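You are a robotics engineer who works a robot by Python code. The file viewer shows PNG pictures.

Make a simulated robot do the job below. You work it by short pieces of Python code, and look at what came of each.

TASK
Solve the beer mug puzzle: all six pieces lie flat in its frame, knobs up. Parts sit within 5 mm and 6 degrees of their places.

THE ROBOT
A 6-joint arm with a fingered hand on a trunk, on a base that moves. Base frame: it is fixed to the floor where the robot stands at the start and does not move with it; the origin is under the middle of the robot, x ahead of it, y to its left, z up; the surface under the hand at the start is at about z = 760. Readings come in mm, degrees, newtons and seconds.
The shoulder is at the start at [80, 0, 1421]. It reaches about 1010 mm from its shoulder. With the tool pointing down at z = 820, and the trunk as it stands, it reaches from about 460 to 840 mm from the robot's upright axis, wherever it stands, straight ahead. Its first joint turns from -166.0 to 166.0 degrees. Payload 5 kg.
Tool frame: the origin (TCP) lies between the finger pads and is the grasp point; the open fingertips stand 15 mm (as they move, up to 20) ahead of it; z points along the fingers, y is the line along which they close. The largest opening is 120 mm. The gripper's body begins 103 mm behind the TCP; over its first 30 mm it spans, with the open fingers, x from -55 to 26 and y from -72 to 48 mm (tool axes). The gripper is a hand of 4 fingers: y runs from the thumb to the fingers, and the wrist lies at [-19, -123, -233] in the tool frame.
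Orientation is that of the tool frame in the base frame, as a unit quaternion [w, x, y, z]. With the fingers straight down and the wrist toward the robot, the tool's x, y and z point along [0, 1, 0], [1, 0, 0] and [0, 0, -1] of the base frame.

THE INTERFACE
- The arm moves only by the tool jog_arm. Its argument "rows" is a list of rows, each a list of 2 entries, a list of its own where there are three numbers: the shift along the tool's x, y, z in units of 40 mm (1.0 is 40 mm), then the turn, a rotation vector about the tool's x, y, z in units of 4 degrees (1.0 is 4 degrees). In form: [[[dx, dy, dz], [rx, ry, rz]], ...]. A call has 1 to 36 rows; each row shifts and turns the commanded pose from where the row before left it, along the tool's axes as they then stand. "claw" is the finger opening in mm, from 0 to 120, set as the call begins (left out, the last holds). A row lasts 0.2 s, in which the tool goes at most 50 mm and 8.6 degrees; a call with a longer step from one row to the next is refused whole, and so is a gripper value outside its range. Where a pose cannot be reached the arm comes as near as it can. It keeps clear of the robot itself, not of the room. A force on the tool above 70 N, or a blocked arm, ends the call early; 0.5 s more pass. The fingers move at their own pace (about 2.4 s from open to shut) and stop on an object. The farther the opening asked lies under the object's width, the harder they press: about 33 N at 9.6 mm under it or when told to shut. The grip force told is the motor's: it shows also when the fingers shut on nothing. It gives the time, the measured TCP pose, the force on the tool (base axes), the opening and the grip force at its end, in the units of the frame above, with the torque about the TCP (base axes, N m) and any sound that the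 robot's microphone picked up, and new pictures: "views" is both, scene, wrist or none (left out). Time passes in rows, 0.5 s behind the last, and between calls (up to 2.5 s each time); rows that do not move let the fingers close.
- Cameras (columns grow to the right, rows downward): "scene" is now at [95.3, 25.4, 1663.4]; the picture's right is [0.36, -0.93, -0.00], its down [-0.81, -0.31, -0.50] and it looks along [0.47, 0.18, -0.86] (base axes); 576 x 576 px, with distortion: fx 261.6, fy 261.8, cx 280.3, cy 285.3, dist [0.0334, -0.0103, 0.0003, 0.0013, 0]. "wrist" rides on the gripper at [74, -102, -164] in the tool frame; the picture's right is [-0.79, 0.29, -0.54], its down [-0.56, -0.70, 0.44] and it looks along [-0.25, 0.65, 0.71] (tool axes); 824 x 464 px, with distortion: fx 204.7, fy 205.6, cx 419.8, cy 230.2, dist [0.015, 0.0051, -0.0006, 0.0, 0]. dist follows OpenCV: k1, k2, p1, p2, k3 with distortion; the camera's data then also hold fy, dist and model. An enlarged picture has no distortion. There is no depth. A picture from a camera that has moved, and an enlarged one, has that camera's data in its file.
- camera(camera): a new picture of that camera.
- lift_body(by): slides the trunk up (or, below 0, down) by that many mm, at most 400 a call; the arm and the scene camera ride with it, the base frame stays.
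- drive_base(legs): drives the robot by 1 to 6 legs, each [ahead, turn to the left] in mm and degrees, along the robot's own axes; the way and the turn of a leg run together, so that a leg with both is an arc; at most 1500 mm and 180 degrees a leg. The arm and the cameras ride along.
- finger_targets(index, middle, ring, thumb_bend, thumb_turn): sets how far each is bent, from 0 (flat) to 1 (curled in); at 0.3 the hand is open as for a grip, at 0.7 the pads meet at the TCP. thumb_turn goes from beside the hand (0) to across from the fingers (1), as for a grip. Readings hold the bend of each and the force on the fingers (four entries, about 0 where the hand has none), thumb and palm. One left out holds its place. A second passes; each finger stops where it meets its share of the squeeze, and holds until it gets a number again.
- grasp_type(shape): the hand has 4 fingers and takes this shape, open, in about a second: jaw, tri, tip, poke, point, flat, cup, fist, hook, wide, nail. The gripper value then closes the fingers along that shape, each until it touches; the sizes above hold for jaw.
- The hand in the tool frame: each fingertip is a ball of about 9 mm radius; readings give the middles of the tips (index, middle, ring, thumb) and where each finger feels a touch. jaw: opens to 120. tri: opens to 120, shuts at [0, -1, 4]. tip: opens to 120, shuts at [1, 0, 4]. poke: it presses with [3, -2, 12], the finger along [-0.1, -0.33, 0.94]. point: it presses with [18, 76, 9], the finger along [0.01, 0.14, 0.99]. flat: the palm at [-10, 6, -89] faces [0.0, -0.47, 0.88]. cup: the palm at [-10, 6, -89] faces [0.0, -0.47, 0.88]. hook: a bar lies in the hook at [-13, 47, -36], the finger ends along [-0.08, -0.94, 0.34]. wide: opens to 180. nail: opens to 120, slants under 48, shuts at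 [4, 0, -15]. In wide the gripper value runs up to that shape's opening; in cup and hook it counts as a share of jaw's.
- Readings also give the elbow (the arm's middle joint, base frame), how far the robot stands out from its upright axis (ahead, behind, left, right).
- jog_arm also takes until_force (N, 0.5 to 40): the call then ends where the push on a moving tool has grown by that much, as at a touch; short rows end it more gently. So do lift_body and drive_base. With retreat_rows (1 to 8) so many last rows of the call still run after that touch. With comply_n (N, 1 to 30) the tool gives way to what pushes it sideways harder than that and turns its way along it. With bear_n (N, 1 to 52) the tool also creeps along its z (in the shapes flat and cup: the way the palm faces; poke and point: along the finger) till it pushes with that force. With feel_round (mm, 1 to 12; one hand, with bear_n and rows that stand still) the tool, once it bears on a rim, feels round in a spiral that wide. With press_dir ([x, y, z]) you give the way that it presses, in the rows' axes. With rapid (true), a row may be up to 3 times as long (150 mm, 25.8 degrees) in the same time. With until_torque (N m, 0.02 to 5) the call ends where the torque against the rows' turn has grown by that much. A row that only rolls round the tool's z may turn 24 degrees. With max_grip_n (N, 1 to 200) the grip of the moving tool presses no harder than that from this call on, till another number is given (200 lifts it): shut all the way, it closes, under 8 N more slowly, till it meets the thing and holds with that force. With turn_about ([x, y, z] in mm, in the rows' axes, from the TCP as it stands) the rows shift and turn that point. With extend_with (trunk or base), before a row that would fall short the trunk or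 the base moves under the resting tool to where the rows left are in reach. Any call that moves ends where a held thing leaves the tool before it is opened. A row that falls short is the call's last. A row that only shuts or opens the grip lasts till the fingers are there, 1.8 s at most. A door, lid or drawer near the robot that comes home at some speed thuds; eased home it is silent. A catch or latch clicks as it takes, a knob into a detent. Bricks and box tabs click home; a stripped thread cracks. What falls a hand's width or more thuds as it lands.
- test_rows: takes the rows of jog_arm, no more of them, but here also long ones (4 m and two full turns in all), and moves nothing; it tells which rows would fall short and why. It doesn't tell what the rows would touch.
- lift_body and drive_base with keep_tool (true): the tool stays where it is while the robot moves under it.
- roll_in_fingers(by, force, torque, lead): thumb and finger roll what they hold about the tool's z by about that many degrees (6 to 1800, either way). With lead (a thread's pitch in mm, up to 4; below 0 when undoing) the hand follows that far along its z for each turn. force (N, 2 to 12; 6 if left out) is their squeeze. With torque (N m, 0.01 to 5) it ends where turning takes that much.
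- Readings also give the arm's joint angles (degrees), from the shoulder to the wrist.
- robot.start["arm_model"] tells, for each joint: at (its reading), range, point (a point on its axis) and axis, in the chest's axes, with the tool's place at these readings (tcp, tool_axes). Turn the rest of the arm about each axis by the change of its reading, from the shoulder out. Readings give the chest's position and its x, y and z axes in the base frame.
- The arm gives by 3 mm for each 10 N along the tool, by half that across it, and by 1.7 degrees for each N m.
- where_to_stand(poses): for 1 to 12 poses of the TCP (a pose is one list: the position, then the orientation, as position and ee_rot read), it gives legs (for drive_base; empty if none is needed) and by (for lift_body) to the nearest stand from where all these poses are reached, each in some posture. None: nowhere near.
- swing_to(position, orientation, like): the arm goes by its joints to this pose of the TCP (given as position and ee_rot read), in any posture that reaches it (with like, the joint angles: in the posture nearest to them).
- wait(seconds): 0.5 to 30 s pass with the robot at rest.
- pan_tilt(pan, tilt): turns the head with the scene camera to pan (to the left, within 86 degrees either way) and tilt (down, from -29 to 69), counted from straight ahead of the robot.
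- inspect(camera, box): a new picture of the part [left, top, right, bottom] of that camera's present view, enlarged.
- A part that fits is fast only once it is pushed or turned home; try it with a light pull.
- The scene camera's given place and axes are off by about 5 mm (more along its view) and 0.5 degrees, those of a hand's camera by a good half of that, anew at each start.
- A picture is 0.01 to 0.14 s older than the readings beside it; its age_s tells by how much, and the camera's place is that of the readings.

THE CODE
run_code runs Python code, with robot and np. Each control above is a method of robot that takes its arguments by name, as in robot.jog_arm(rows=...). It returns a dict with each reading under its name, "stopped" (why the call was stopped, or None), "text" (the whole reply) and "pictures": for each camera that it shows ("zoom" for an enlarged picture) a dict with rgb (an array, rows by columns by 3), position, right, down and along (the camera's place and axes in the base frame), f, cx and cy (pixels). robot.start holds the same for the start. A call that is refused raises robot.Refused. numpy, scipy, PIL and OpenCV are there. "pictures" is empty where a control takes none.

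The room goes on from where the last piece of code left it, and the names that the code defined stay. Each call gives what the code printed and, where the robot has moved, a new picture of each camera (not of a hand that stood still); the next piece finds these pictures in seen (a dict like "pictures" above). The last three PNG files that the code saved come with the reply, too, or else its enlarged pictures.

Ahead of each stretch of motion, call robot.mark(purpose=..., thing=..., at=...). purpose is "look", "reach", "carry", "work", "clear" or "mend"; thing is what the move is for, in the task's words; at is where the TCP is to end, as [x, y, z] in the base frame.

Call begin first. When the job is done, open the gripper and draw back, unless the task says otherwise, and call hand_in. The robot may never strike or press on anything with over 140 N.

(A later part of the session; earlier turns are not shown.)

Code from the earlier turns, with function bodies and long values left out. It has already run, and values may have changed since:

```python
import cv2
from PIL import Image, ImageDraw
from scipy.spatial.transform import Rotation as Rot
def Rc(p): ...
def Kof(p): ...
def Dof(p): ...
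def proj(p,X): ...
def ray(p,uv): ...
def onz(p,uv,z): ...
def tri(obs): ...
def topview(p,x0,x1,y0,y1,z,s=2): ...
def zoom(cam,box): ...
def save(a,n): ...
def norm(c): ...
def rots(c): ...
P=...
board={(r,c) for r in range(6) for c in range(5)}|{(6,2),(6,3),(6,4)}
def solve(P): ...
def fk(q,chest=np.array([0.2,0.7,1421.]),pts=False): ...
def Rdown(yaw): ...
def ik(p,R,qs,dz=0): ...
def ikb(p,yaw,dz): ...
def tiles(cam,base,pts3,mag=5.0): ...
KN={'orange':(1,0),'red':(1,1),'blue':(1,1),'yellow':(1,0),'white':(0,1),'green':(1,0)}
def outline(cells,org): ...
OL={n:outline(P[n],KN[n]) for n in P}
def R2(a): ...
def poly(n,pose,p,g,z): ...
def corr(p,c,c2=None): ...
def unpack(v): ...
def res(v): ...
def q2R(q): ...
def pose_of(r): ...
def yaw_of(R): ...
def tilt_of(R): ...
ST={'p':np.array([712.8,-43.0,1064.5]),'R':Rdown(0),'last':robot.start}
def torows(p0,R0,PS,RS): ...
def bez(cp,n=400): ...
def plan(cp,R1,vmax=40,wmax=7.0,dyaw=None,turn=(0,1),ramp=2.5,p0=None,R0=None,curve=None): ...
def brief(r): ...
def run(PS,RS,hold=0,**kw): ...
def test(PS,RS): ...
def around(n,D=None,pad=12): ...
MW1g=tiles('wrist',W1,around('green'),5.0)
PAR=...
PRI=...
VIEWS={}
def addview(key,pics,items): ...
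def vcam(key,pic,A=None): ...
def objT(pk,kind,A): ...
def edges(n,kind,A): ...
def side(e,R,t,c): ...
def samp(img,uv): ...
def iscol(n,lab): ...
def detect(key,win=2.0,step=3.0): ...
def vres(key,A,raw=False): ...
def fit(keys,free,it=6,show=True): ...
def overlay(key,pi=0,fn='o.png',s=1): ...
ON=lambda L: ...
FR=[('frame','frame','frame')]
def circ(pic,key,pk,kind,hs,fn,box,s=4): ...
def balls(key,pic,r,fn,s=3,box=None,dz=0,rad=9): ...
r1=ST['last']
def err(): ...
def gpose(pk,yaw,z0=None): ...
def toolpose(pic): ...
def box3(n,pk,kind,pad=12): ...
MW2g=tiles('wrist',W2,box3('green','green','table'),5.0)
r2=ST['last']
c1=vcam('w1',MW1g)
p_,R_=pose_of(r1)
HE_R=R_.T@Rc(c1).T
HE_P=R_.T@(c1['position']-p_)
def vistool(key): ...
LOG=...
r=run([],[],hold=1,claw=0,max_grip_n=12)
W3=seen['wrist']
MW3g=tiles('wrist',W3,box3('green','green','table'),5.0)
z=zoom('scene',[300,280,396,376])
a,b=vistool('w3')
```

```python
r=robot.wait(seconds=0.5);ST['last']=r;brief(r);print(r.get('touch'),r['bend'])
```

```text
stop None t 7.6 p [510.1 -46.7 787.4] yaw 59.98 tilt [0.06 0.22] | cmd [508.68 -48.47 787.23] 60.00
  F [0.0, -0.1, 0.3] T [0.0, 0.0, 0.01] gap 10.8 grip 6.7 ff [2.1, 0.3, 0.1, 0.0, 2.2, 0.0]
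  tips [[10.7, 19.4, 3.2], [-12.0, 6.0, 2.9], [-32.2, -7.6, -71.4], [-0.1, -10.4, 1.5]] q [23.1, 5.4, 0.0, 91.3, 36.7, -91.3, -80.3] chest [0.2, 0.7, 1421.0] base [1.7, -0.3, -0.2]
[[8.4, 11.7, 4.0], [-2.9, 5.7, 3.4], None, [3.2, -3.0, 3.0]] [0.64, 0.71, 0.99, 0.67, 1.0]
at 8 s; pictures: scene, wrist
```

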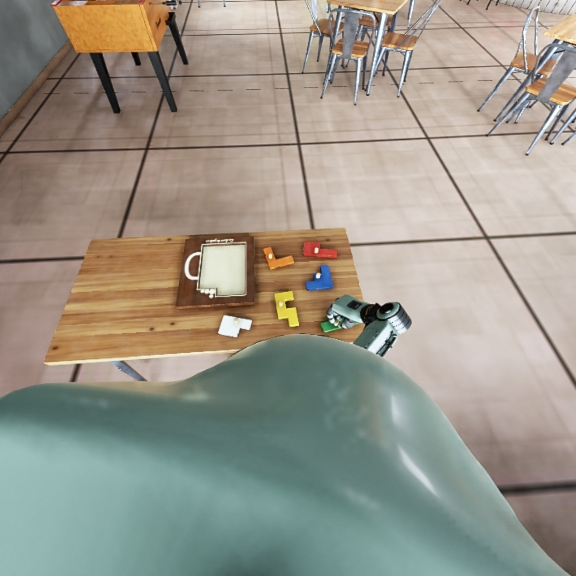

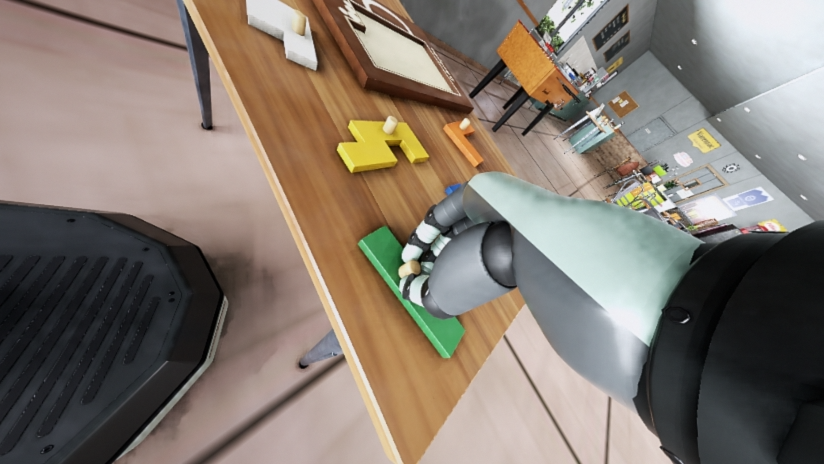

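```python
r=robot.wait(seconds=1.0);ST['last']=r;brief(r);print(r.get('touch'),r['bend'])
W4=robot.camera(camera='wrist')['pictures']['wrist']
MW4g=tiles('wrist',W4,box3('green','green','table'),5.0)
PAR['green4']=PAR['green3'].copy()
addview('w4',[MW4g],[('green','green4','free')])
PAR['v_w4']=PAR['v_w2'].copy();print(MW4g['position']-MW2g['position'])
for win in(5,3,1.5,1):
    detect('w4',win);fit(['w4'],['green4'],show=win==1)
a,b=vistool('w4');print('knob in tool',b.T@(np.r_[PAR['green4'][:2],PAR['green4'][3]+12]-a))
overlay('w4',0,'a.png')
```

```text
stop None t 8.6 p [510.1 -46.8 787.9] yaw 59.98 tilt [0.06 0.22] | cmd [508.68 -48.47 787.23] 60.00
  F [0.3, 0.3, 1.2] T [0.02, -0.04, -0.01] gap 4.8 grip 8.8 ff [4.3, 0.0, 0.0, 0.0, 4.9, 0.0]
  tips [[12.0, 18.9, 5.0], [-10.6, 4.4, 2.7], [-32.6, -5.3, -77.8], [-0.6, -10.3, 2.9]] q [23.1, 5.4, 0.0, 91.3, 36.7, -91.3, -80.2] chest [0.0, 0.6, 1421.0] base [1.7, -0.3, -0.2]
[[8.4, 12.4, 4.9], None, None, [1.6, -2.5, 2.9]] [0.63, 0.71, 1.0, 0.69, 1.0]
[-0.2  0.1  0.2]
green4 [509.58 -41.38  37.54 757.05   0.17  -0.08] +- [0.17 0.11 0.14 0.24 0.33 0.5 ]
w4 85 mad 0.02
knob in tool [ 3.86  6.89 18.09]
at 9 s; pictures: scene, wrist, a.png
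```

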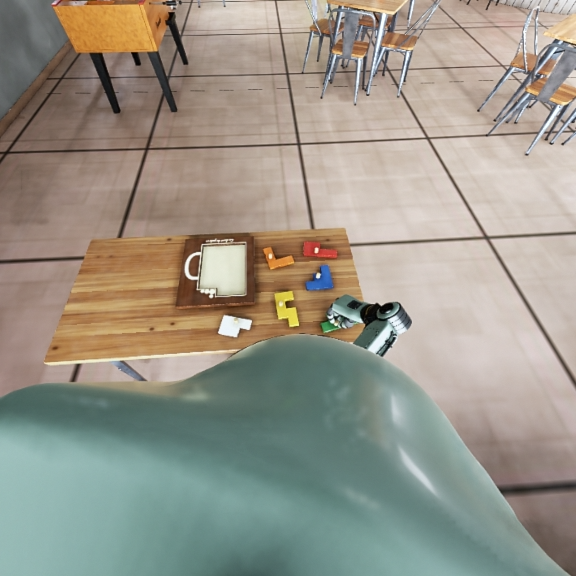

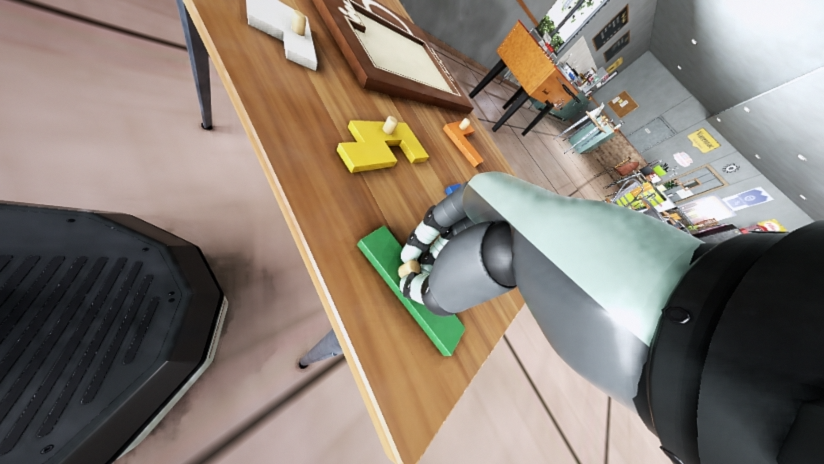

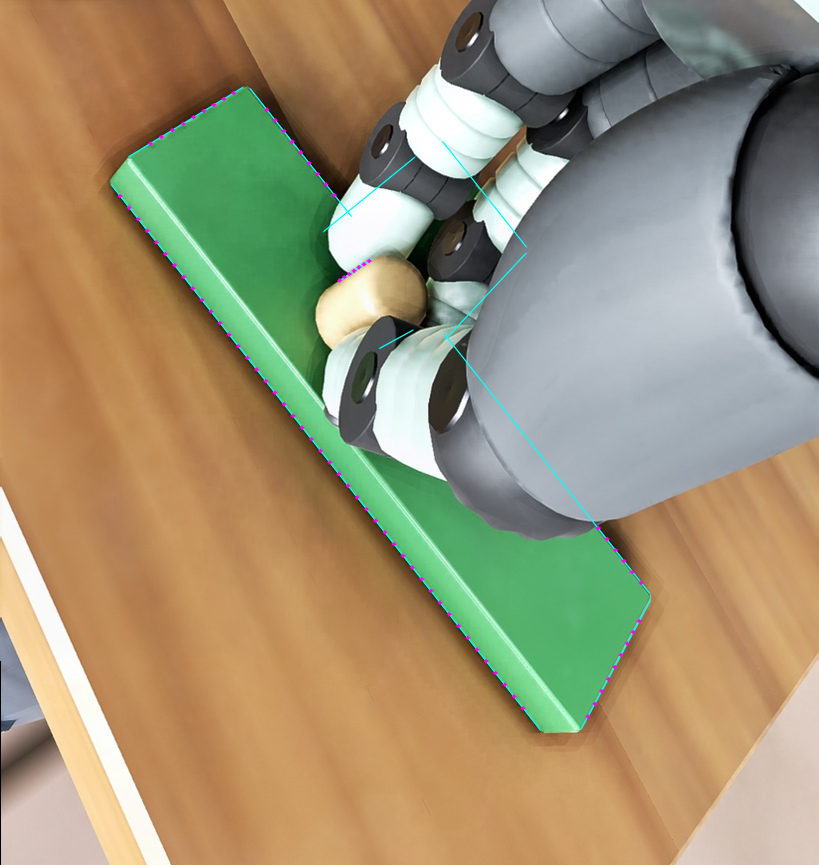

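```python
SOL={'yellow':((1,0),0),'orange':((1,4),180),'blue':((2,2),90),'white':((4,0),90),'green':((4,2),-90),'red':((5,4),90)}
def target(n,off=(0,0),dy=0):
    (r_,c_),k=SOL[n];f=PAR['frame']
    return np.r_[f[:2]+R2(f[2])@(np.array([3-r_,2-c_])*36.+off),f[2]+k+dy]
# check the table of targets against the tiling
cov=[]
for n in P:
    t=target(n);f=PAR['frame']
    for r_,c_ in P[n]:
        w=t[:2]+R2(t[2])@(np.array([KN[n][0]-r_,KN[n][1]-c_])*36.);l=R2(-f[2])@(w-f[:2])/36;cov.append((int(round(3-l[0])),int(round(2-l[1]))))
print(set(cov)==board,len(cov))
Rz=lambda a:Rot.from_euler('z',a,degrees=True).as_matrix()
def cmd_for(pk,tg,z,level=0.0):
    """commanded pose that brings the held piece (pose key pk) to tg=(x,y,yaw) with its underside at z"""
    v=PAR[pk];dy=(tg[2]-v[2]+180)%360-180
    Rd=Rz(dy)@Rot.from_rotvec(-level*np.radians([v[4],v[5],0])).as_matrix()
    return np.r_[tg[:2],z]+Rd@(ST['p']-np.r_[v[:2],v[3]]),Rd@ST['R'],dy
def carry_curve(p0,p1,top):
    return bez([p0,[p0[0],p0[1],top],[p0[0],p0[1],top+10],[p1[0],p1[1],top+10],[p1[0],p1[1],top],p1])
tg=target('green');pc,Rcm,dy=cmd_for('green4',tg,PAR['zf'][0]+35);print(tg,pc,dy)
cv=carry_curve(ST['p'],pc,880)
PS,RS=plan(None,Rcm,curve=cv,dyaw=dy,turn=(.08,.92),vmax=36,wmax=7,ramp=3.5);print(np.array(PS))
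test(PS,RS)
```

```text
True 33
[540.05 440.74 -65.09] [533.33 443.17 843.45] -102.62536481807933
[[508.68 -48.46 792.28]
 [508.7  -47.99 807.32]
 [509.01 -41.85 831.39]
 [510.24 -17.21 853.62]
 [511.89  15.67 865.19]
 [513.51  47.88 871.55]
 [514.97  76.97 875.36]
 [516.33 104.13 877.9 ]
 [517.63 130.07 879.68]
 [518.89 155.31 880.94]
 [520.14 180.21 881.81]
 [521.39 205.12 882.34]
 [522.66 230.39 882.57]
 [523.96 256.41 882.49]
 [525.33 283.7  882.05]
 [526.8  313.06 881.12]
 [528.45 345.9  879.36]
 [530.19 380.68 876.25]
 [531.86 413.86 870.76]
 [533.   436.71 861.36]
 [533.32 443.06 848.39]
 [533.33 443.17 843.45]]
22 every row is in reach
fingertips at the last pose, as now bent (base frame): [[556.0, 440.0, 838.0], [529.0, 433.0, 840.0], [508.0, 423.0, 921.0], [527.0, 451.0, 840.0]]
at 9 s; pictures: scene, wrist
```

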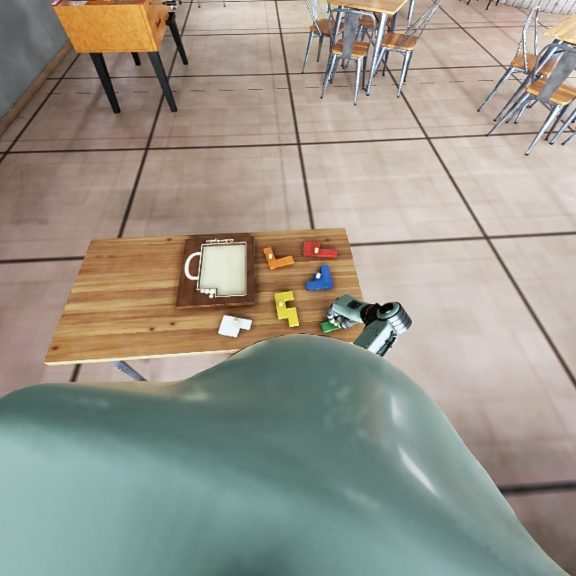

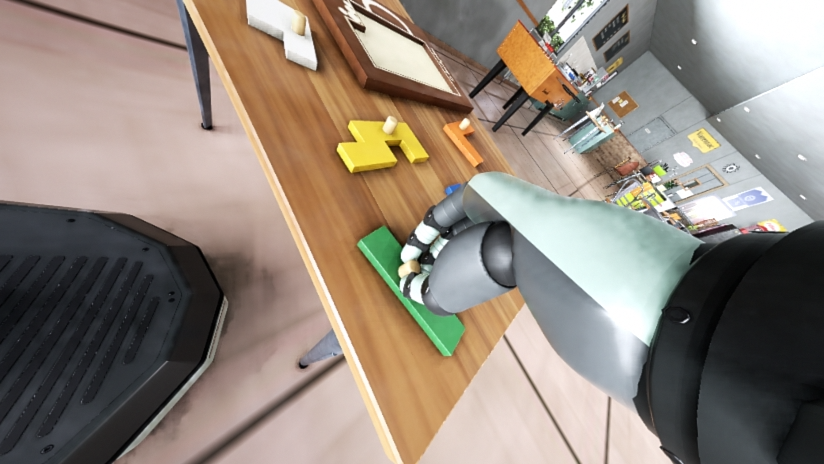

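```python
def follow(pk_old,pk_new,p_old,R_old):
    """predict the held piece's pose after the commanded move"""
    R,t=objT(pk_old,'free',PAR);Rd=ST['R']@R_old.T;R=Rd@R;t=ST['p']+Rd@(t-p_old)
    y=np.degrees(np.arctan2(R[1,0],R[0,0]));rv=np.degrees(Rot.from_matrix(R@Rz(-y)).as_rotvec())
    PAR[pk_new]=np.r_[t[:2],y,t[2],rv[:2]]
robot.mark(purpose='carry',thing='green piece',at=[533.3,443.2,799.0])
po,Ro=ST['p'].copy(),ST['R'].copy()
PS,RS=plan([ST['p']+[0,0,20]],ST['R'],vmax=10,ramp=2);r=run(PS,RS);print(r.get('touch'))
follow('green4','green5',po,Ro)
W5=robot.camera(camera='wrist')['pictures']['wrist']
MW5g=tiles('wrist',W5,box3('green','green5','free'),5.0)
MW5=tiles('wrist',W5,np.r_[box3('yellow','yellow','table'),box3('frame','frame','frame'),box3('white','white','table')],4.0)
addview('w5',[MW5g,MW5],[('green','green5','free')]+ON(['orange','yellow','white'])+FR)
PRI['v_w5']=(np.zeros(6),np.array([2,2,2,.3,.3,.3]))
for win in(6,3,1.5,1):
    detect('w5',win);fit(['w5'],['green5','v_w5'],show=win==1)
a,b=vistool('w5');print(a,yaw_of(b),tilt_of(b),'knob in tool',b.T@(np.r_[PAR['green5'][:2],PAR['green5'][3]+12]-a))
overlay('w5',0,'a.png')
```

```text
stop None t 10.1 p [508.9 -48.5 807.4] yaw 59.98 tilt [0.06 0.22] | cmd [508.68 -48.47 807.23] 60.00
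  F [-0.3, -0.5, 0.2] T [-0.02, 0.06, -0.01] gap 2.6 grip 12.2 ff [7.6, 0.0, 0.0, 0.0, 10.0, 0.0]
  tips [[11.2, 17.6, 4.1], [-12.2, 1.8, 3.6], [-32.6, -5.3, -77.8], [-0.2, -9.8, 2.8]] q [23.1, 5.5, 0.0, 94.5, 36.8, -94.0, -78.3] chest [0.2, 0.6, 1421.0] base [1.7, -0.3, -0.2]
[[8.7, 11.7, 5.7], None, None, [-0.4, -2.1, 3.3]]
green5 [509.13 -41.71  40.81 775.79  -0.9    1.29] +- [0.22 0.19 0.15 0.33 0.33 0.48]
v_w5 [ 1.48  1.14 -0.07 -0.01  0.03 -0.04] +- [0.17 0.11 0.22 0.02 0.02 0.02]
w5 959 mad 0.09
[509.33 -49.12 806.52] 59.92731308917223 [ 0.03  0.27 -0.  ] knob in tool [ 3.8   6.35 18.73]
at 10 s; pictures: scene, wrist, a.png
```

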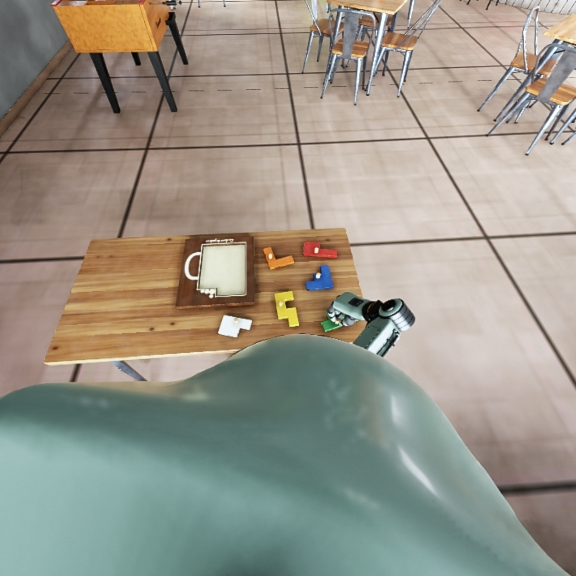

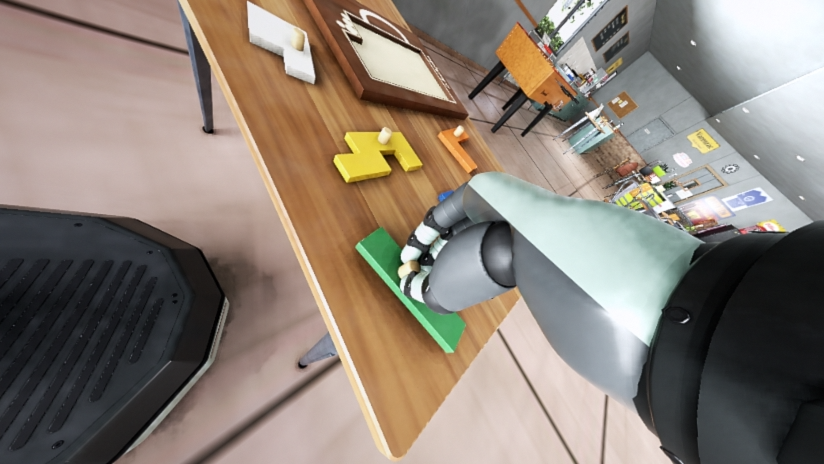

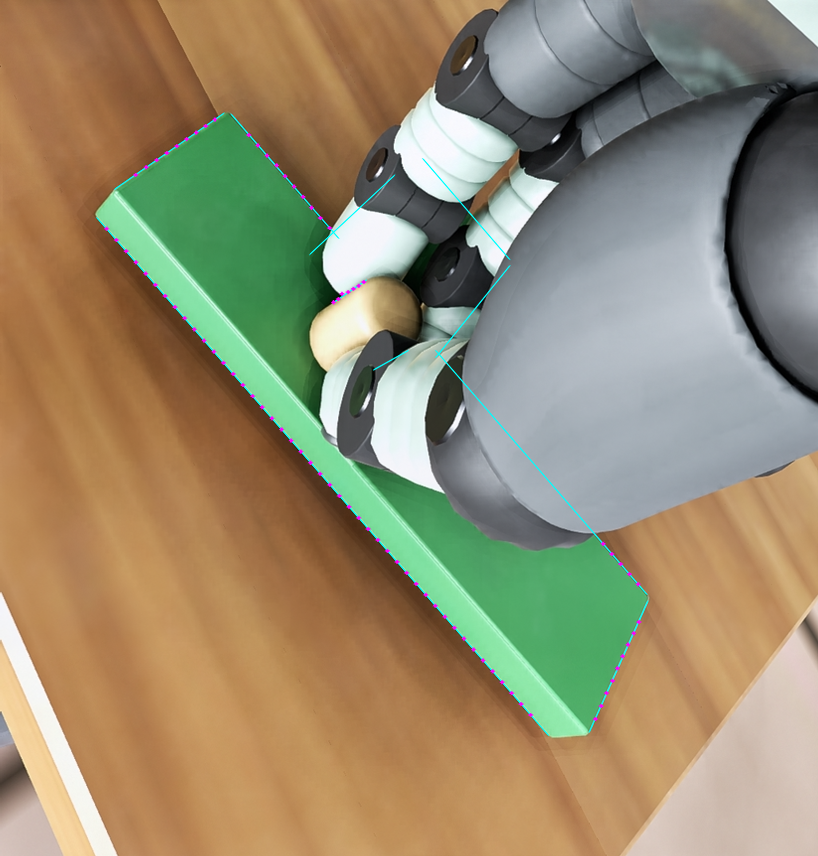

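```python
po,Ro=ST['p'].copy(),ST['R'].copy()
pc,Rcm,dy=cmd_for('green5',tg,PAR['zf'][0]+12)
cv=bez([po,po+[0,0,55],[po[0],po[1]+60,875],[pc[0],pc[1]-40,875],[pc[0],pc[1],870],pc])
PS,RS=plan(None,Rcm,curve=cv,dyaw=dy,turn=(.03,.88),vmax=36,wmax=7,ramp=3.5)
r=run(PS,RS);print(r.get('touch'))
follow('green5','green6',po,Ro)
def look(key,items,free,regions,mag=5.0,wins=(6,3,1.5,1),ov=True,vfree=True):
    W=robot.camera(camera='wrist')['pictures']['wrist']
    pics=[tiles('wrist',W,np.concatenate(reg) if isinstance(reg,list) else reg,mag) for reg in regions]
    addview(key,pics,items);PRI['v_'+key]=(np.zeros(6),np.array([2,2,2,.25,.25,.25]))
    LOG[key]=(ST['p'].copy(),ST['R'].copy(),ST['last'])
    for i,win in enumerate(wins):
        detect(key,win);fit([key],free+(['v_'+key] if vfree else []),show=i==len(wins)-1)
    a,b=vistool(key);print('tool seen',a,'%.2f'%yaw_of(b),tilt_of(b)[:2],'seen-cmd',a-ST['p'])
    if ov:
        for i in range(len(pics)):overlay(key,i,'ov%d.png'%i)
look('w6',[('green','green6','free')]+FR,['green6'],[[box3('green','green6','free'),box3('frame','frame','frame')]],4.0)
print(tg)
```

```text
stop None t 15.2 p [533.7 442.7 822.3] yaw -45.69 tilt [0.21 0.09] | cmd [533.67 443.03 821.71] -45.90
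  F [-0.6, 0.2, -0.3] T [-0.02, -0.03, -0.01] gap 2.2 grip 12.4 ff [8.8, 0.0, 0.1, 0.0, 10.7, 0.1]
  tips [[11.2, 17.6, 4.1], [-12.2, 1.8, 3.6], [-32.6, -5.3, -77.8], [-0.2, -9.8, 2.8]] q [-55.6, 40.5, 0.0, 42.1, -36.1, -90.7, 103.5] chest [0.2, 0.9, 1421.0] base [1.7, -0.3, -0.2]
[[9.8, 11.6, 4.9], None, None, [0.6, -2.6, 2.7]]
green6 [541.55 441.76 -65.9  789.03   2.18   2.03] +- [0.23 0.33 0.37 0.54 0.64 0.45]
v_w6 [-0.59 -0.59 -0.58  0.04  0.12 -0.05] +- [0.27 0.3  0.09 0.06 0.05 0.04]
w6 647 mad 0.06
tool seen [534.79 443.23 820.7 ] -45.69 [0.11 0.06] seen-cmd [ 1.12  0.2  -1.01]
[540.05 440.74 -65.09]
at 15 s; pictures: scene, wrist, ov0.png
```

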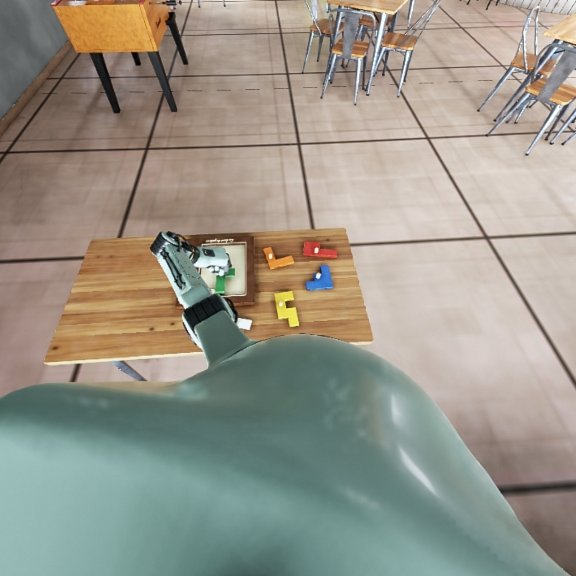

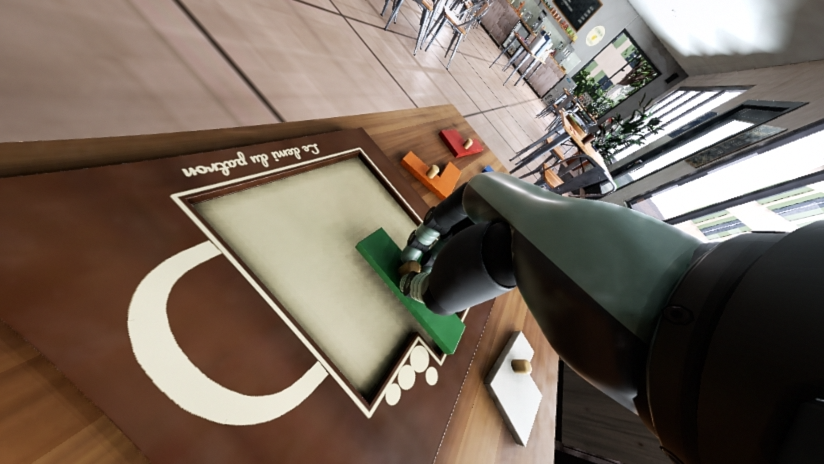

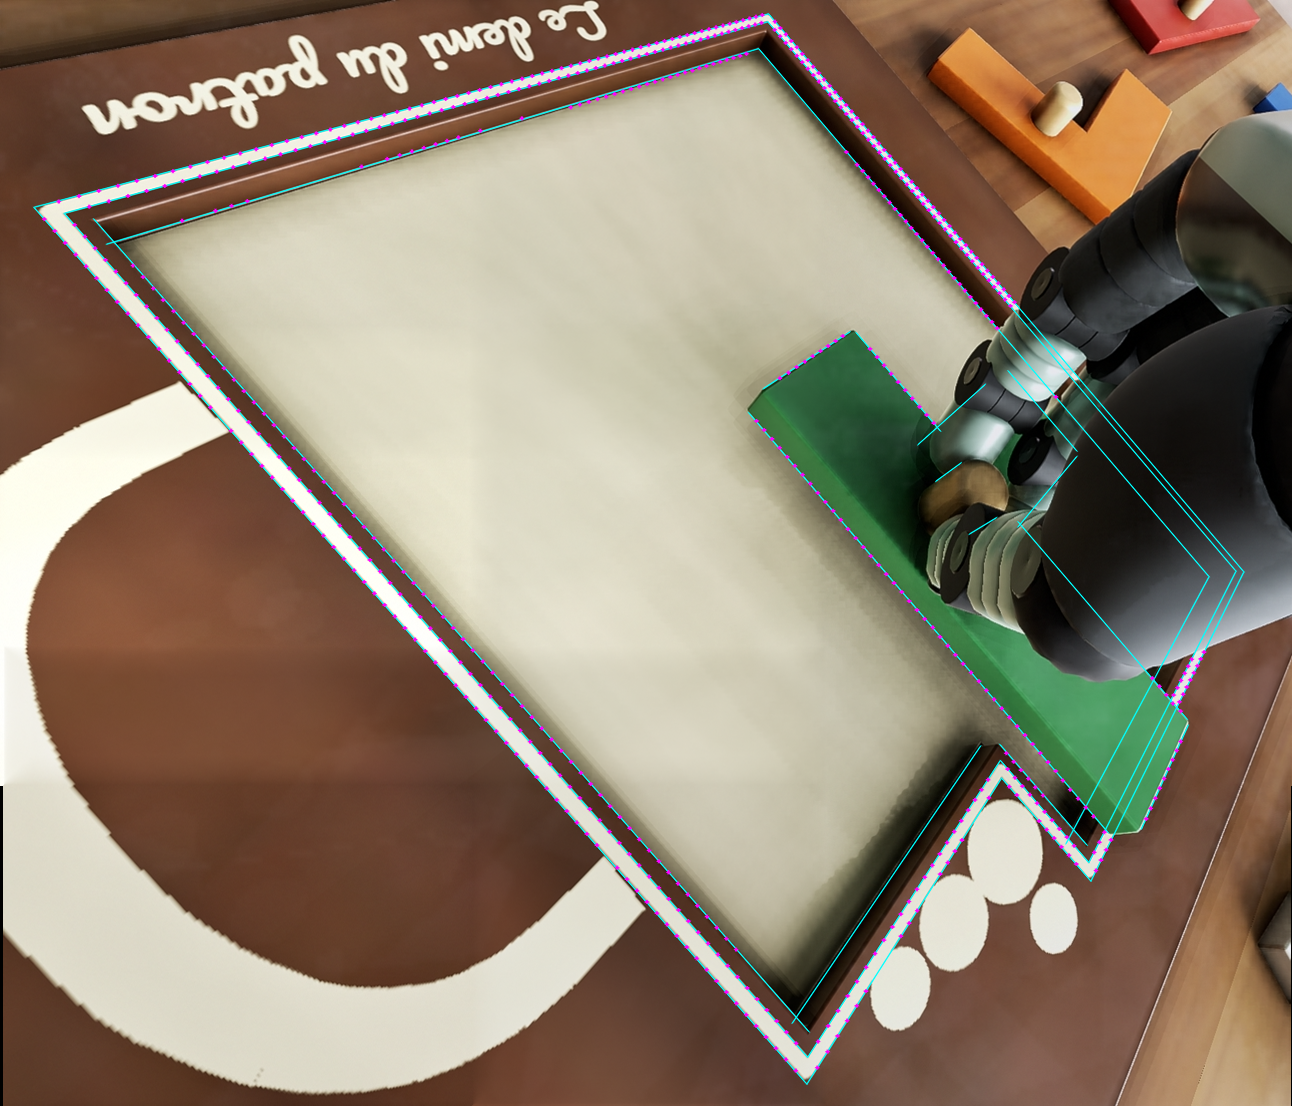

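```python
def looks(key,items,region,mag=6.0):
    S=robot.camera(camera='scene')['pictures']['scene']
    addview(key,tiles('scene',S,region,mag),items);PRI['v_'+key]=(np.zeros(6),np.array([1.5,1.5,1.5,.15,.15,.15]))
looks('s6',[('green','green6','free')]+FR+ON(['orange','red','blue','yellow']),np.r_[box3('frame','frame','frame'),box3('red','red','table'),box3('yellow','yellow','table')])
for k in('w0','w1','w2'):PRI['v_'+k]=(np.zeros(6),np.array([1,1,1,.1,.1,.1]))
PRI['wrist']=(PAR['wrist'].copy(),np.array([.3,.3,.3,.05,.05,.05]))
for win in(2,1.2,1):
    detect('s6',win);detect('w6',win);fit(['s6','w6'],['green6','v_s6','v_w6'],show=win==1)
keys=['s1','w0','w1','w2','w6','s6']
fit(keys,['g','th','rb','zf','zb','m','wl','ww','frame','green6']+['v_w6','v_s6','v_w2'])
for k in ('w6','s6'):
    print(k,[(o['n'][0],o['id'],len(r),round(float(np.median(r)),2)) for o,r in zip(VIEWS[k]['obs'],vres(k,PAR,True)) if o['n'] in('frame','green')])
overlay('s6',0,'a.png',3);Image.open('a.png').crop((0,0,1500,1500)).save('a.png')
```

```text
green6 [541.2  442.4  -65.48 790.     3.     1.68] +- [0.13 0.17 0.17 0.27 0.54 0.18]
v_s6 [ 0.08  0.48  0.39  0.03  0.01 -0.02] +- [0.62 0.77 0.32 0.04 0.03 0.01]
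v_w6 [-0.65 -0.64 -0.61  0.02  0.13 -0.05] +- [0.24 0.26 0.08 0.05 0.05 0.03]
s6 1137 mad 0.09
w6 652 mad 0.06
g [0.49] +- [0.02]
th [12.] +- [0.06]
rb [1.09] +- [0.09]
zf [778.2] +- [0.06]
zb [768.83] +- [0.09]
m [0.47] +- [0.06]
wl [4.91] +- [0.04]
ww [1.45] +- [0.02]
frame [572.77 456.    24.93] +- [0.06 0.08 0.02]
green6 [541.25 442.5  -65.48 789.94   2.97   1.67] +- [0.14 0.19 0.17 0.27 0.54 0.19]
v_w6 [-0.72 -0.54 -0.69  0.05  0.12 -0.04] +- [0.27 0.28 0.11 0.05 0.05 0.04]
v_s6 [ 0.33  0.46  0.28  0.03 -0.01 -0.01] +- [0.64 0.79 0.35 0.04 0.03 0.02]
v_w2 [ 0.98 -0.    0.7   0.07 -0.01 -0.02] +- [0.09 0.08 0.1  0.01 0.02 0.01]
s1 1575 mad 0.07
w0 497 mad 0.04
w1 1205 mad 0.05
w2 991 mad 0.07
w6 652 mad 0.05
s6 1137 mad 0.09
w6 [('g', ('t', 1), 10, -0.04), ('g', ('t', 2), 9, -0.05), ('g', ('t', 4), 9, -0.09), ('g', ('t', 5), 6, 0.17), ('g', ('b', 3), 45, -0.05), ('f', ('wo', 0), 73, -0.01), ('f', ('wo', 1), 14, -0.01), ('f', ('wo', 2), 8, -0.05), ('f', ('wo', 3), 12, 0.01), ('f', ('wo', 4), 45, 0.01), ('f', ('wo', 5), 63, 0.02), ('f', ('wi', 0), 73, 0.07), ('f', ('wi', 1), 22, -0.01), ('f', ('wi', 2), 10, -0.04), ('f', ('wi', 3), 9, -0.07), ('f', ('wi', 4), 44, -0.04), ('f', ('wi', 5), 61, -0.1), ('f', ('ft', 0), 62, -0.07), ('f', ('ft', 2), 6, -0.21), ('f', ('fb', 4), 29, 0.05), ('f', ('fb', 5), 42, 0.55)]
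s6 [('g', ('t', 0), 6, -0.04), ('g', ('t', 3), 22, -0.05), ('g', ('b', 4), 9, -0.04), ('g', ('b', 5), 18, -0.06), ('g', ('b', 6), 10, 0.09), ('g', ('b', 7), 9, -0.93), ('f', ('wo', 0), 11, 0.06), ('f', ('wo', 3), 30, -0.0), ('f', ('wo', 4), 87, -0.06), ('f', ('wo', 5), 63, 0.12), ('f', ('wi', 0), 13, 0.0), ('f', ('wi', 1), 6, -0.12), ('f', ('wi', 3), 30, 0.04), ('f', ('wi', 4), 85, 0.12), ('f', ('wi', 5), 61, -0.01), ('f', ('ft', 3), 9, 0.54), ('f', ('ft', 4), 71, 0.02), ('f', ('fb', 0), 10, 0.51), ('f', ('fb', 5), 57, -0.2)]
at 15 s; pictures: a.png
```

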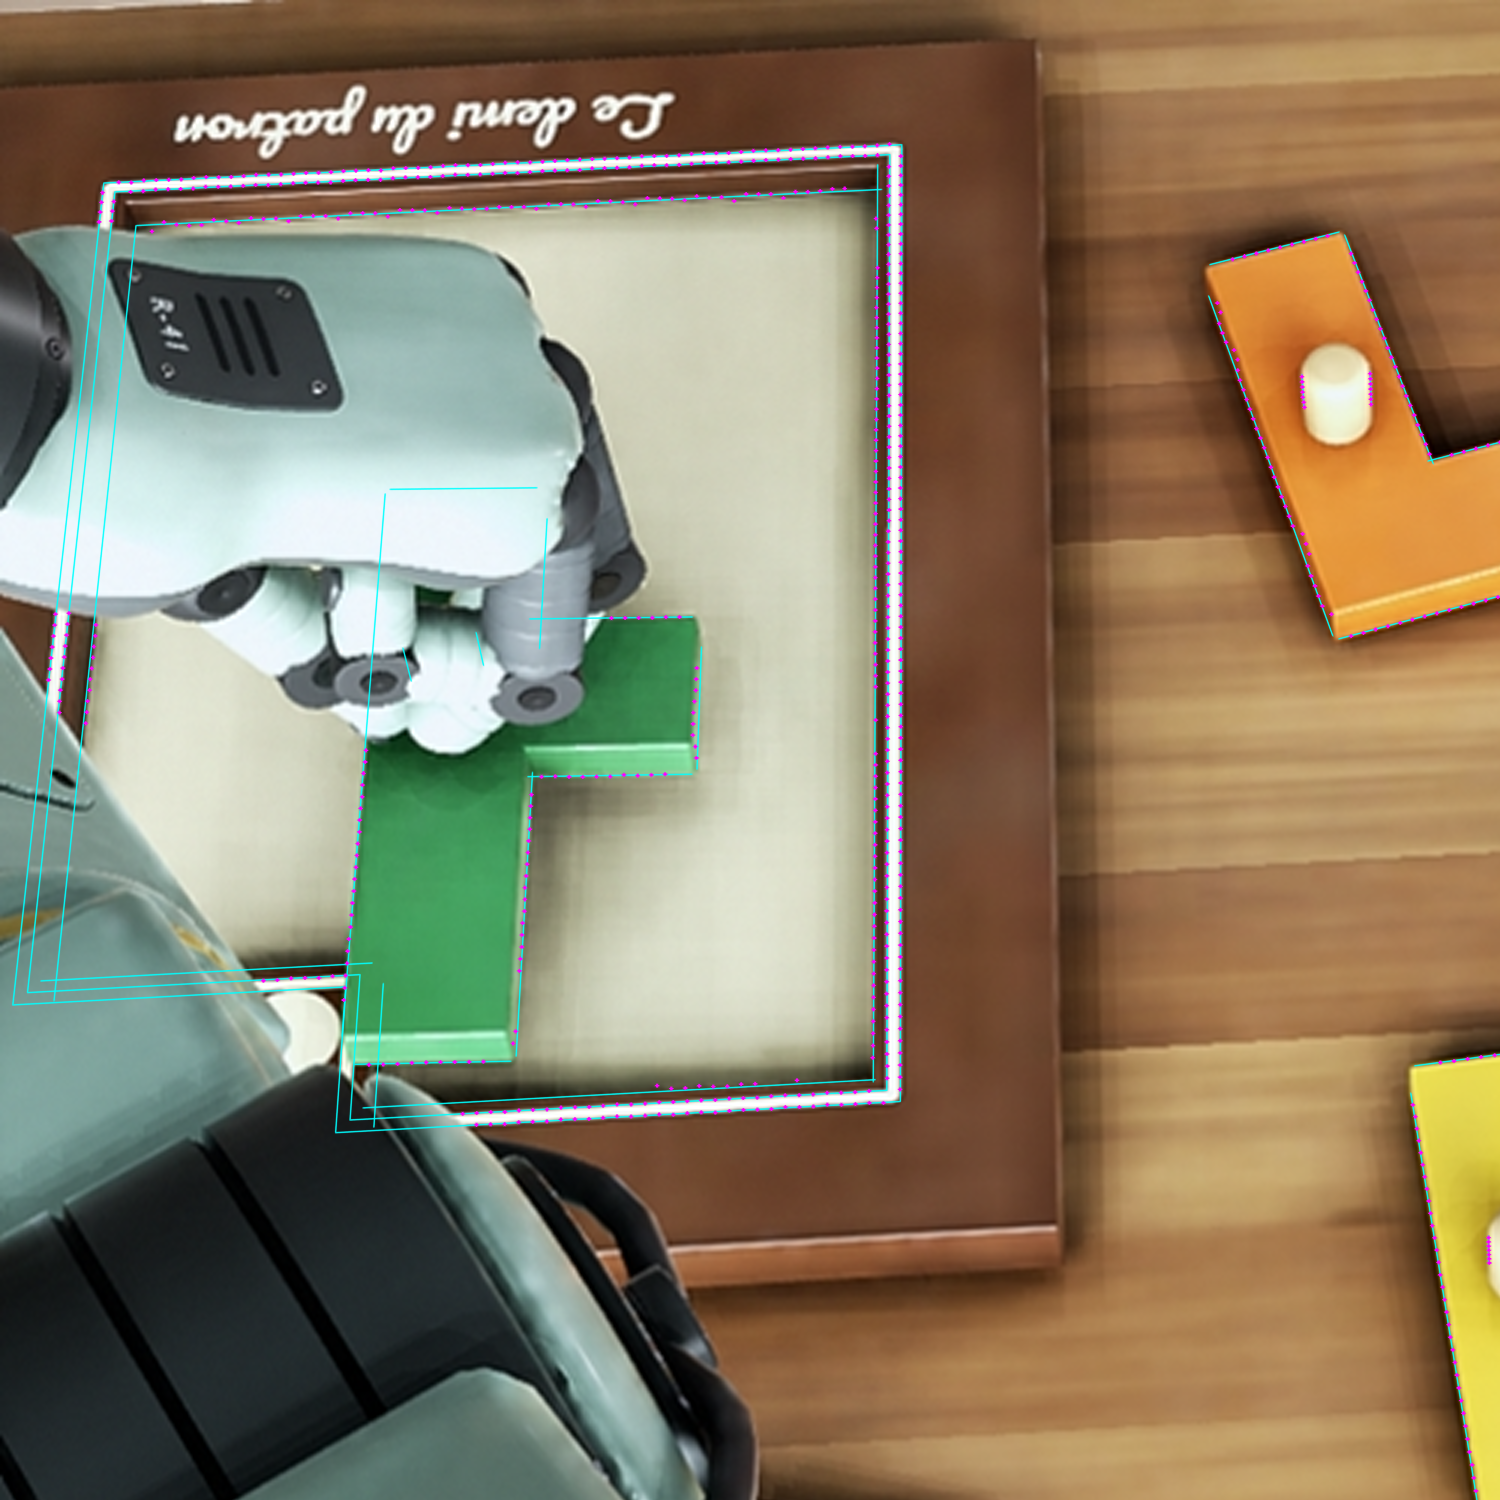

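```python
def rel(n,pk):
    """offset from its place, in the frame's axes (up, left), turn, height over the floor, tilt"""
    v=PAR[pk];t=target(n);o=R2(-PAR['frame'][2])@(v[:2]-t[:2]);dy=(v[2]-t[2]+180)%360-180
    s='%s off up %.2f left %.2f yaw %.2f'%(n,o[0],o[1],dy)
    if len(v)>3:
        R,tt=objT(pk,'free',PAR);Q=np.c_[OL[n][0]*36,np.zeros(len(OL[n][0]))]@R.T+tt
        s+=' h %.2f tilt %s corners h %.1f..%.1f'%(v[3]-PAR['zb'][0],v[4:],Q[:,2].min()-PAR['zb'][0],Q[:,2].max()-PAR['zb'][0])
    print(s)
PAR['g'][:]=.5;PAR['m'][:]=.5;PAR['th'][:]=12
po,Ro=ST['p'].copy(),ST['R'].copy()
pc,Rcm,dy=cmd_for('green6',target('green',(1.0,-1.0)),PAR['zb'][0]+2.0,level=1)
print(pc-po,dy)
PS,RS=plan([[pc[0],pc[1],po[2]-2],[pc[0],pc[1],po[2]-4],pc],Rcm,vmax=4,wmax=2,turn=(0,.45),ramp=1.5)
r=run(PS,RS,until_force=4);print(r.get('touch'))
follow('green6','green7',po,Ro);rel('green','green7')
look('w7',[('green','green7','free')]+FR,['green7'],[[box3('green','green7','free'),box3('frame','frame','frame')]],4.0,wins=(3,1.5,1))
def both(wk,sk,pks,items,region=None):
    looks(sk,items,box3('frame','frame','frame',25) if region is None else region)
    PAR['v_'+sk]=PAR['v_s6'].copy()
    for win in(2,1.2,1):
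        detect(sk,win);detect(wk,min(win,1.2));fit([sk,wk],pks+['v_'+sk,'v_'+wk],show=win==1)
both('w7','s7',['green7'],[('green','green7','free')]+FR);rel('green','green7')
```

```text
[ -0.73  -0.57 -19.41] 0.4023819125407897
stop stopped in row 7: the force on the tool changed by as much as was asked; the commanded pose now lies on the row's line, as far along as the tool got t 17.2 p [534.4 443.3 804.7] yaw -45.68 tilt [-2.69 -1.59] | cmd [532.94 442.45 802.3 ] -45.48
  F [0.5, 0.1, 1.0] T [0.0, 0.03, 0.01] gap 2.4 grip 12.0 ff [9.5, 0.1, 0.0, 0.0, 11.2, 0.1]
  tips [[11.2, 17.6, 4.1], [-11.2, 1.2, 3.1], [-32.6, -5.3, -77.8], [0.6, -9.1, 2.0]] q [-56.7, 45.6, 0.0, 28.2, -38.9, -85.9, 109.3] chest [0.0, 0.8, 1421.0] base [1.7, -0.3, -0.2]
[[8.9, 11.6, 5.1], None, None, [2.3, -2.8, 3.4]]
green off up 1.00 left -1.00 yaw 0.00 h 2.00 tilt [-0. -0.] corners h 2.0..2.0
green7 [540.77 441.23 -68.82 772.95  -2.8    5.  ] +- [0.22 0.26 0.42 0.38 0.64 0.51]
v_w7 [-0.04  1.33 -0.9   0.    0.16  0.01] +- [0.23 0.28 0.08 0.05 0.05 0.04]
w7 627 mad 0.05
tool seen [534.35 444.96 804.01] -45.64 [-2.72 -1.56] seen-cmd [1.41 2.5  1.71]
green7 [540.52 441.64 -68.33 773.57  -2.64   4.35] +- [0.14 0.17 0.2  0.23 0.53 0.25]
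v_s7 [ 0.36 -0.03 -0.12  0.   -0.01  0.01] +- [1.15 1.04 0.87 0.06 0.06 0.06]
v_w7 [-0.08  1.24 -0.94 -0.01  0.17  0.  ] +- [0.22 0.26 0.07 0.05 0.05 0.04]
s7 612 mad 0.12
w7 627 mad 0.06
green off up 0.70 left 0.56 yaw -3.26 h 4.74 tilt [-2.64  4.35] corners h -0.3..12.9
at 17 s; pictures: scene, wrist, ov0.png
```

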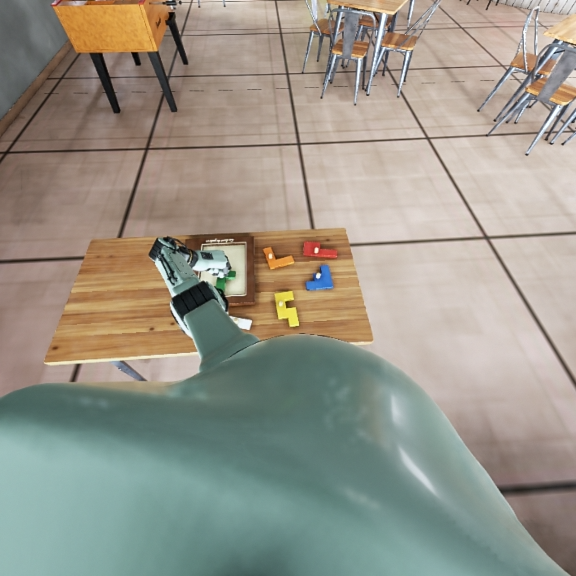

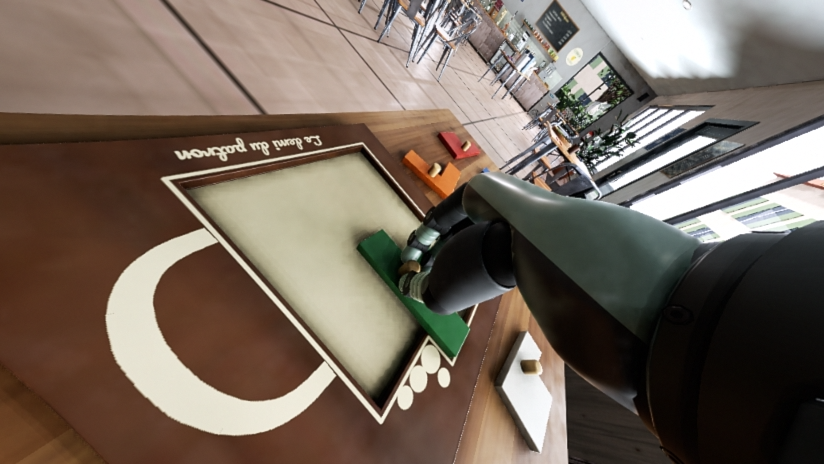

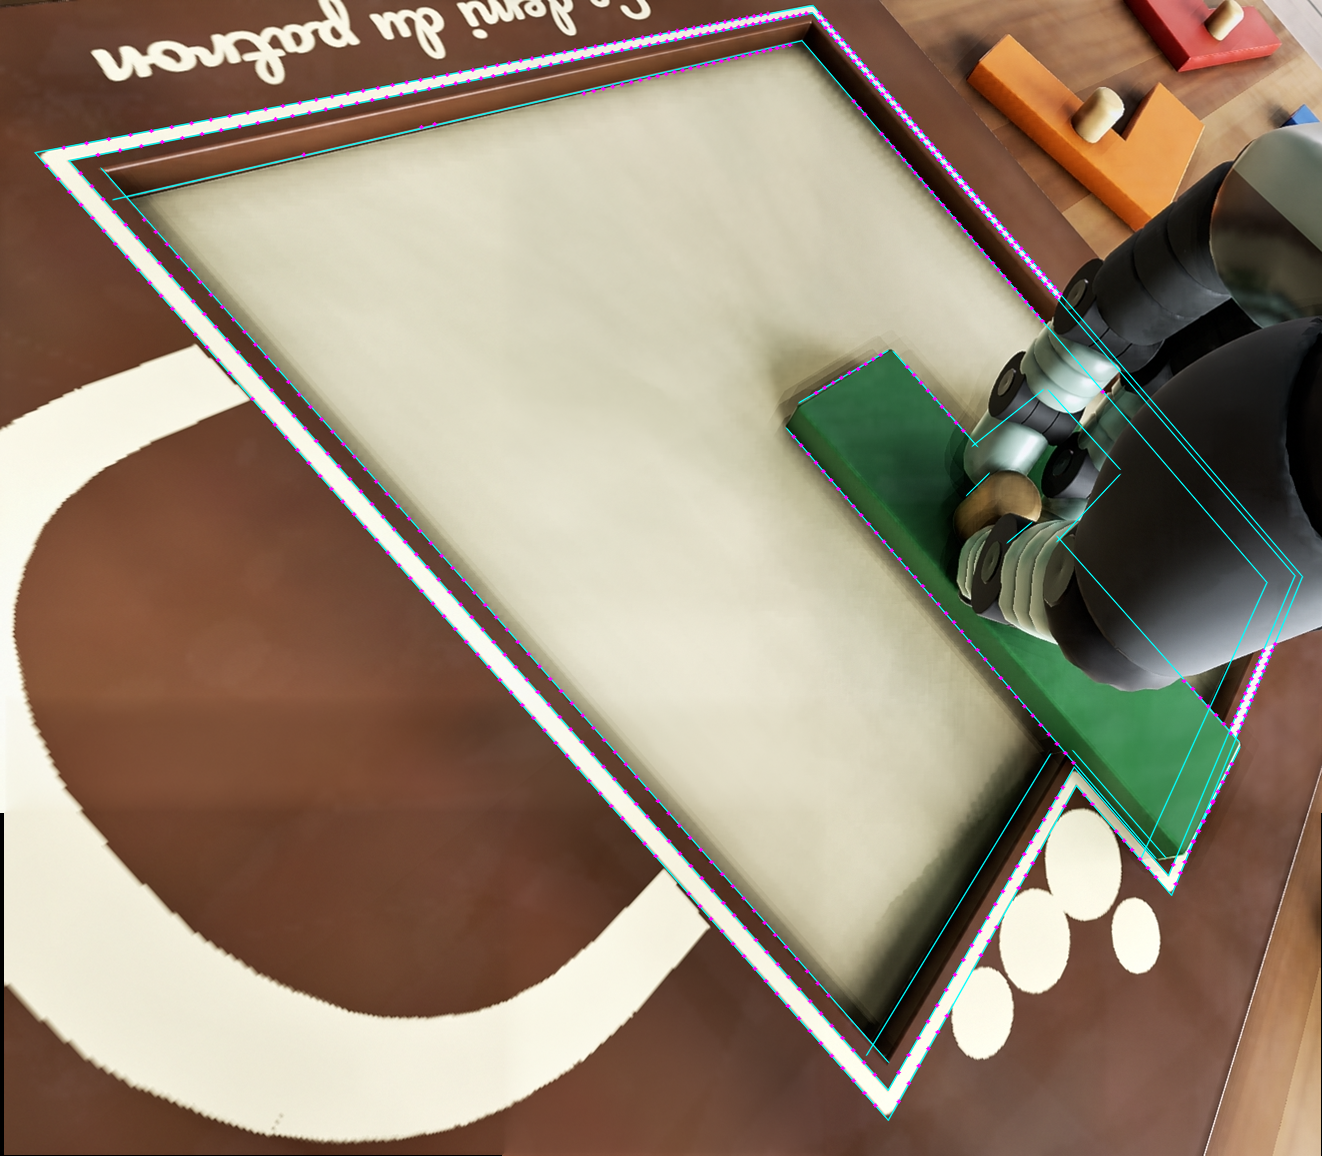

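```python
def cmp(k):
    pc,Rcm,r=LOG[k];print(k,r['joint angles'])
    for nm,(a,b) in (('cmd',(pc,Rcm)),('read',pose_of(r)),('cam',toolpose(VIEWS[k]['pics'][0])),('vis',vistool(k)),('fk',fk(np.array(r['joint angles']),np.array(r['chest position'])))):
        print('  ',nm,a,a-pc,'%.2f'%(yaw_of(b)-yaw_of(Rcm)),(tilt_of(b)-tilt_of(Rcm))[:2])
for k in('w5','w6','w7'):
    if k in LOG:cmp(k)
print(ST['last']['text'])
print(np.array(PS))
W=robot.camera(camera='wrist')['pictures']['wrist']
z=zoom('wrist',[380,300,517,377]);save(z['rgb'],'a.png')
z=zoom('wrist',[350,230,487,307]);save(np.clip(255*(z['rgb']/255.)**.6,0,255).astype(np.uint8),'b.png')
overlay('s7',0,'c.png',2)
```

```text
w6 [-55.6, 40.5, 0.0, 42.1, -36.1, -90.7, 103.5]
   cmd [533.67 443.03 821.71] [0. 0. 0.] 0.00 [0. 0.]
   read [533.7 442.7 822.3] [ 0.03 -0.33  0.59] 0.21 [0.21 0.09]
   cam [532.95 441.47 821.21] [-0.72 -1.56 -0.5 ] 0.22 [0.09 0.02]
   vis [534.8  443.38 820.7 ] [ 1.13  0.36 -1.01] 0.22 [0.1  0.05]
   fk [533.64 443.55 821.38] [-0.03  0.52 -0.33] 0.22 [ 0.14 -0.02]
w7 [-56.7, 45.6, 0.0, 28.2, -38.9, -85.9, 109.3]
   cmd [532.94 442.45 802.3 ] [0. 0. 0.] 0.00 [0. 0.]
   read [534.4 443.3 804.7] [1.46 0.85 2.4 ] -0.20 [0.26 0.1 ]
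   cam [534.63 443.29 804.91] [1.69 0.84 2.61] -0.08 [0.22 0.09]
   vis [534.36 444.99 804.05] [1.43 2.54 1.75] -0.17 [0.23 0.15]
   fk [534.07 445.14 805.59] [1.14 2.69 3.3 ] -0.19 [0.26 0.07]
time_s: 17.2
position: [534.4, 443.3, 804.7]
ee_rot: [0.027, 0.926, 0.377, 0.004]
wrist_force: [0.5, 0.1, 1.0]
wrist_torque: [0.0, 0.03, 0.01]
finger_gap: 2.4
gripper_force: 12.0
shape: tri
bend: [0.64, 0.72, 1.0, 0.7, 1.0]
finger forces: [9.5, 0.1, 0.0, 0.0, 11.2, 0.1]
fingertips: [[11.2, 17.6, 4.1], [-11.2, 1.2, 3.1], [-32.6, -5.3, -77.8], [0.6, -9.1, 2.0]]
touch: [[8.9, 11.6, 5.1], -, -, [2.3, -2.8, 3.4]]
joint angles: [-56.7, 45.6, 0.0, 28.2, -38.9, -85.9, 109.3]
elbow: [251.4, 268.8, 1165.9]
joints allow a turn about the tool's z of: [0.0, -170.0]
trunk travel left (down, up): [-700.0, 140.0]
robot x, y, heading: [1.7, -0.3, -0.2]
stands out: [585.0, 296.0, 607.0, 338.0]
chest position: [0.0, 0.8, 1421.0]
chest axes: [[1.0, 0.0, 0.0001], [0.0, 1.0, -0.0001], [-0.0001, 0.0001, 1.0]]
head pan, tilt: [21.3, 59.8]
stopped in row 7: the force on the tool changed by as much as was asked; the commanded pose now lies on the row's line, as far along as the tool got
[[533.35 442.77 820.58]
 [533.04 442.54 817.42]
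 [532.97 442.48 813.94]
 [532.94 442.46 810.36]
 [532.94 442.45 806.77]
 [532.94 442.45 803.49]
 [532.94 442.45 802.3 ]]
at 17 s; pictures: a.png, b.png, c.png
```

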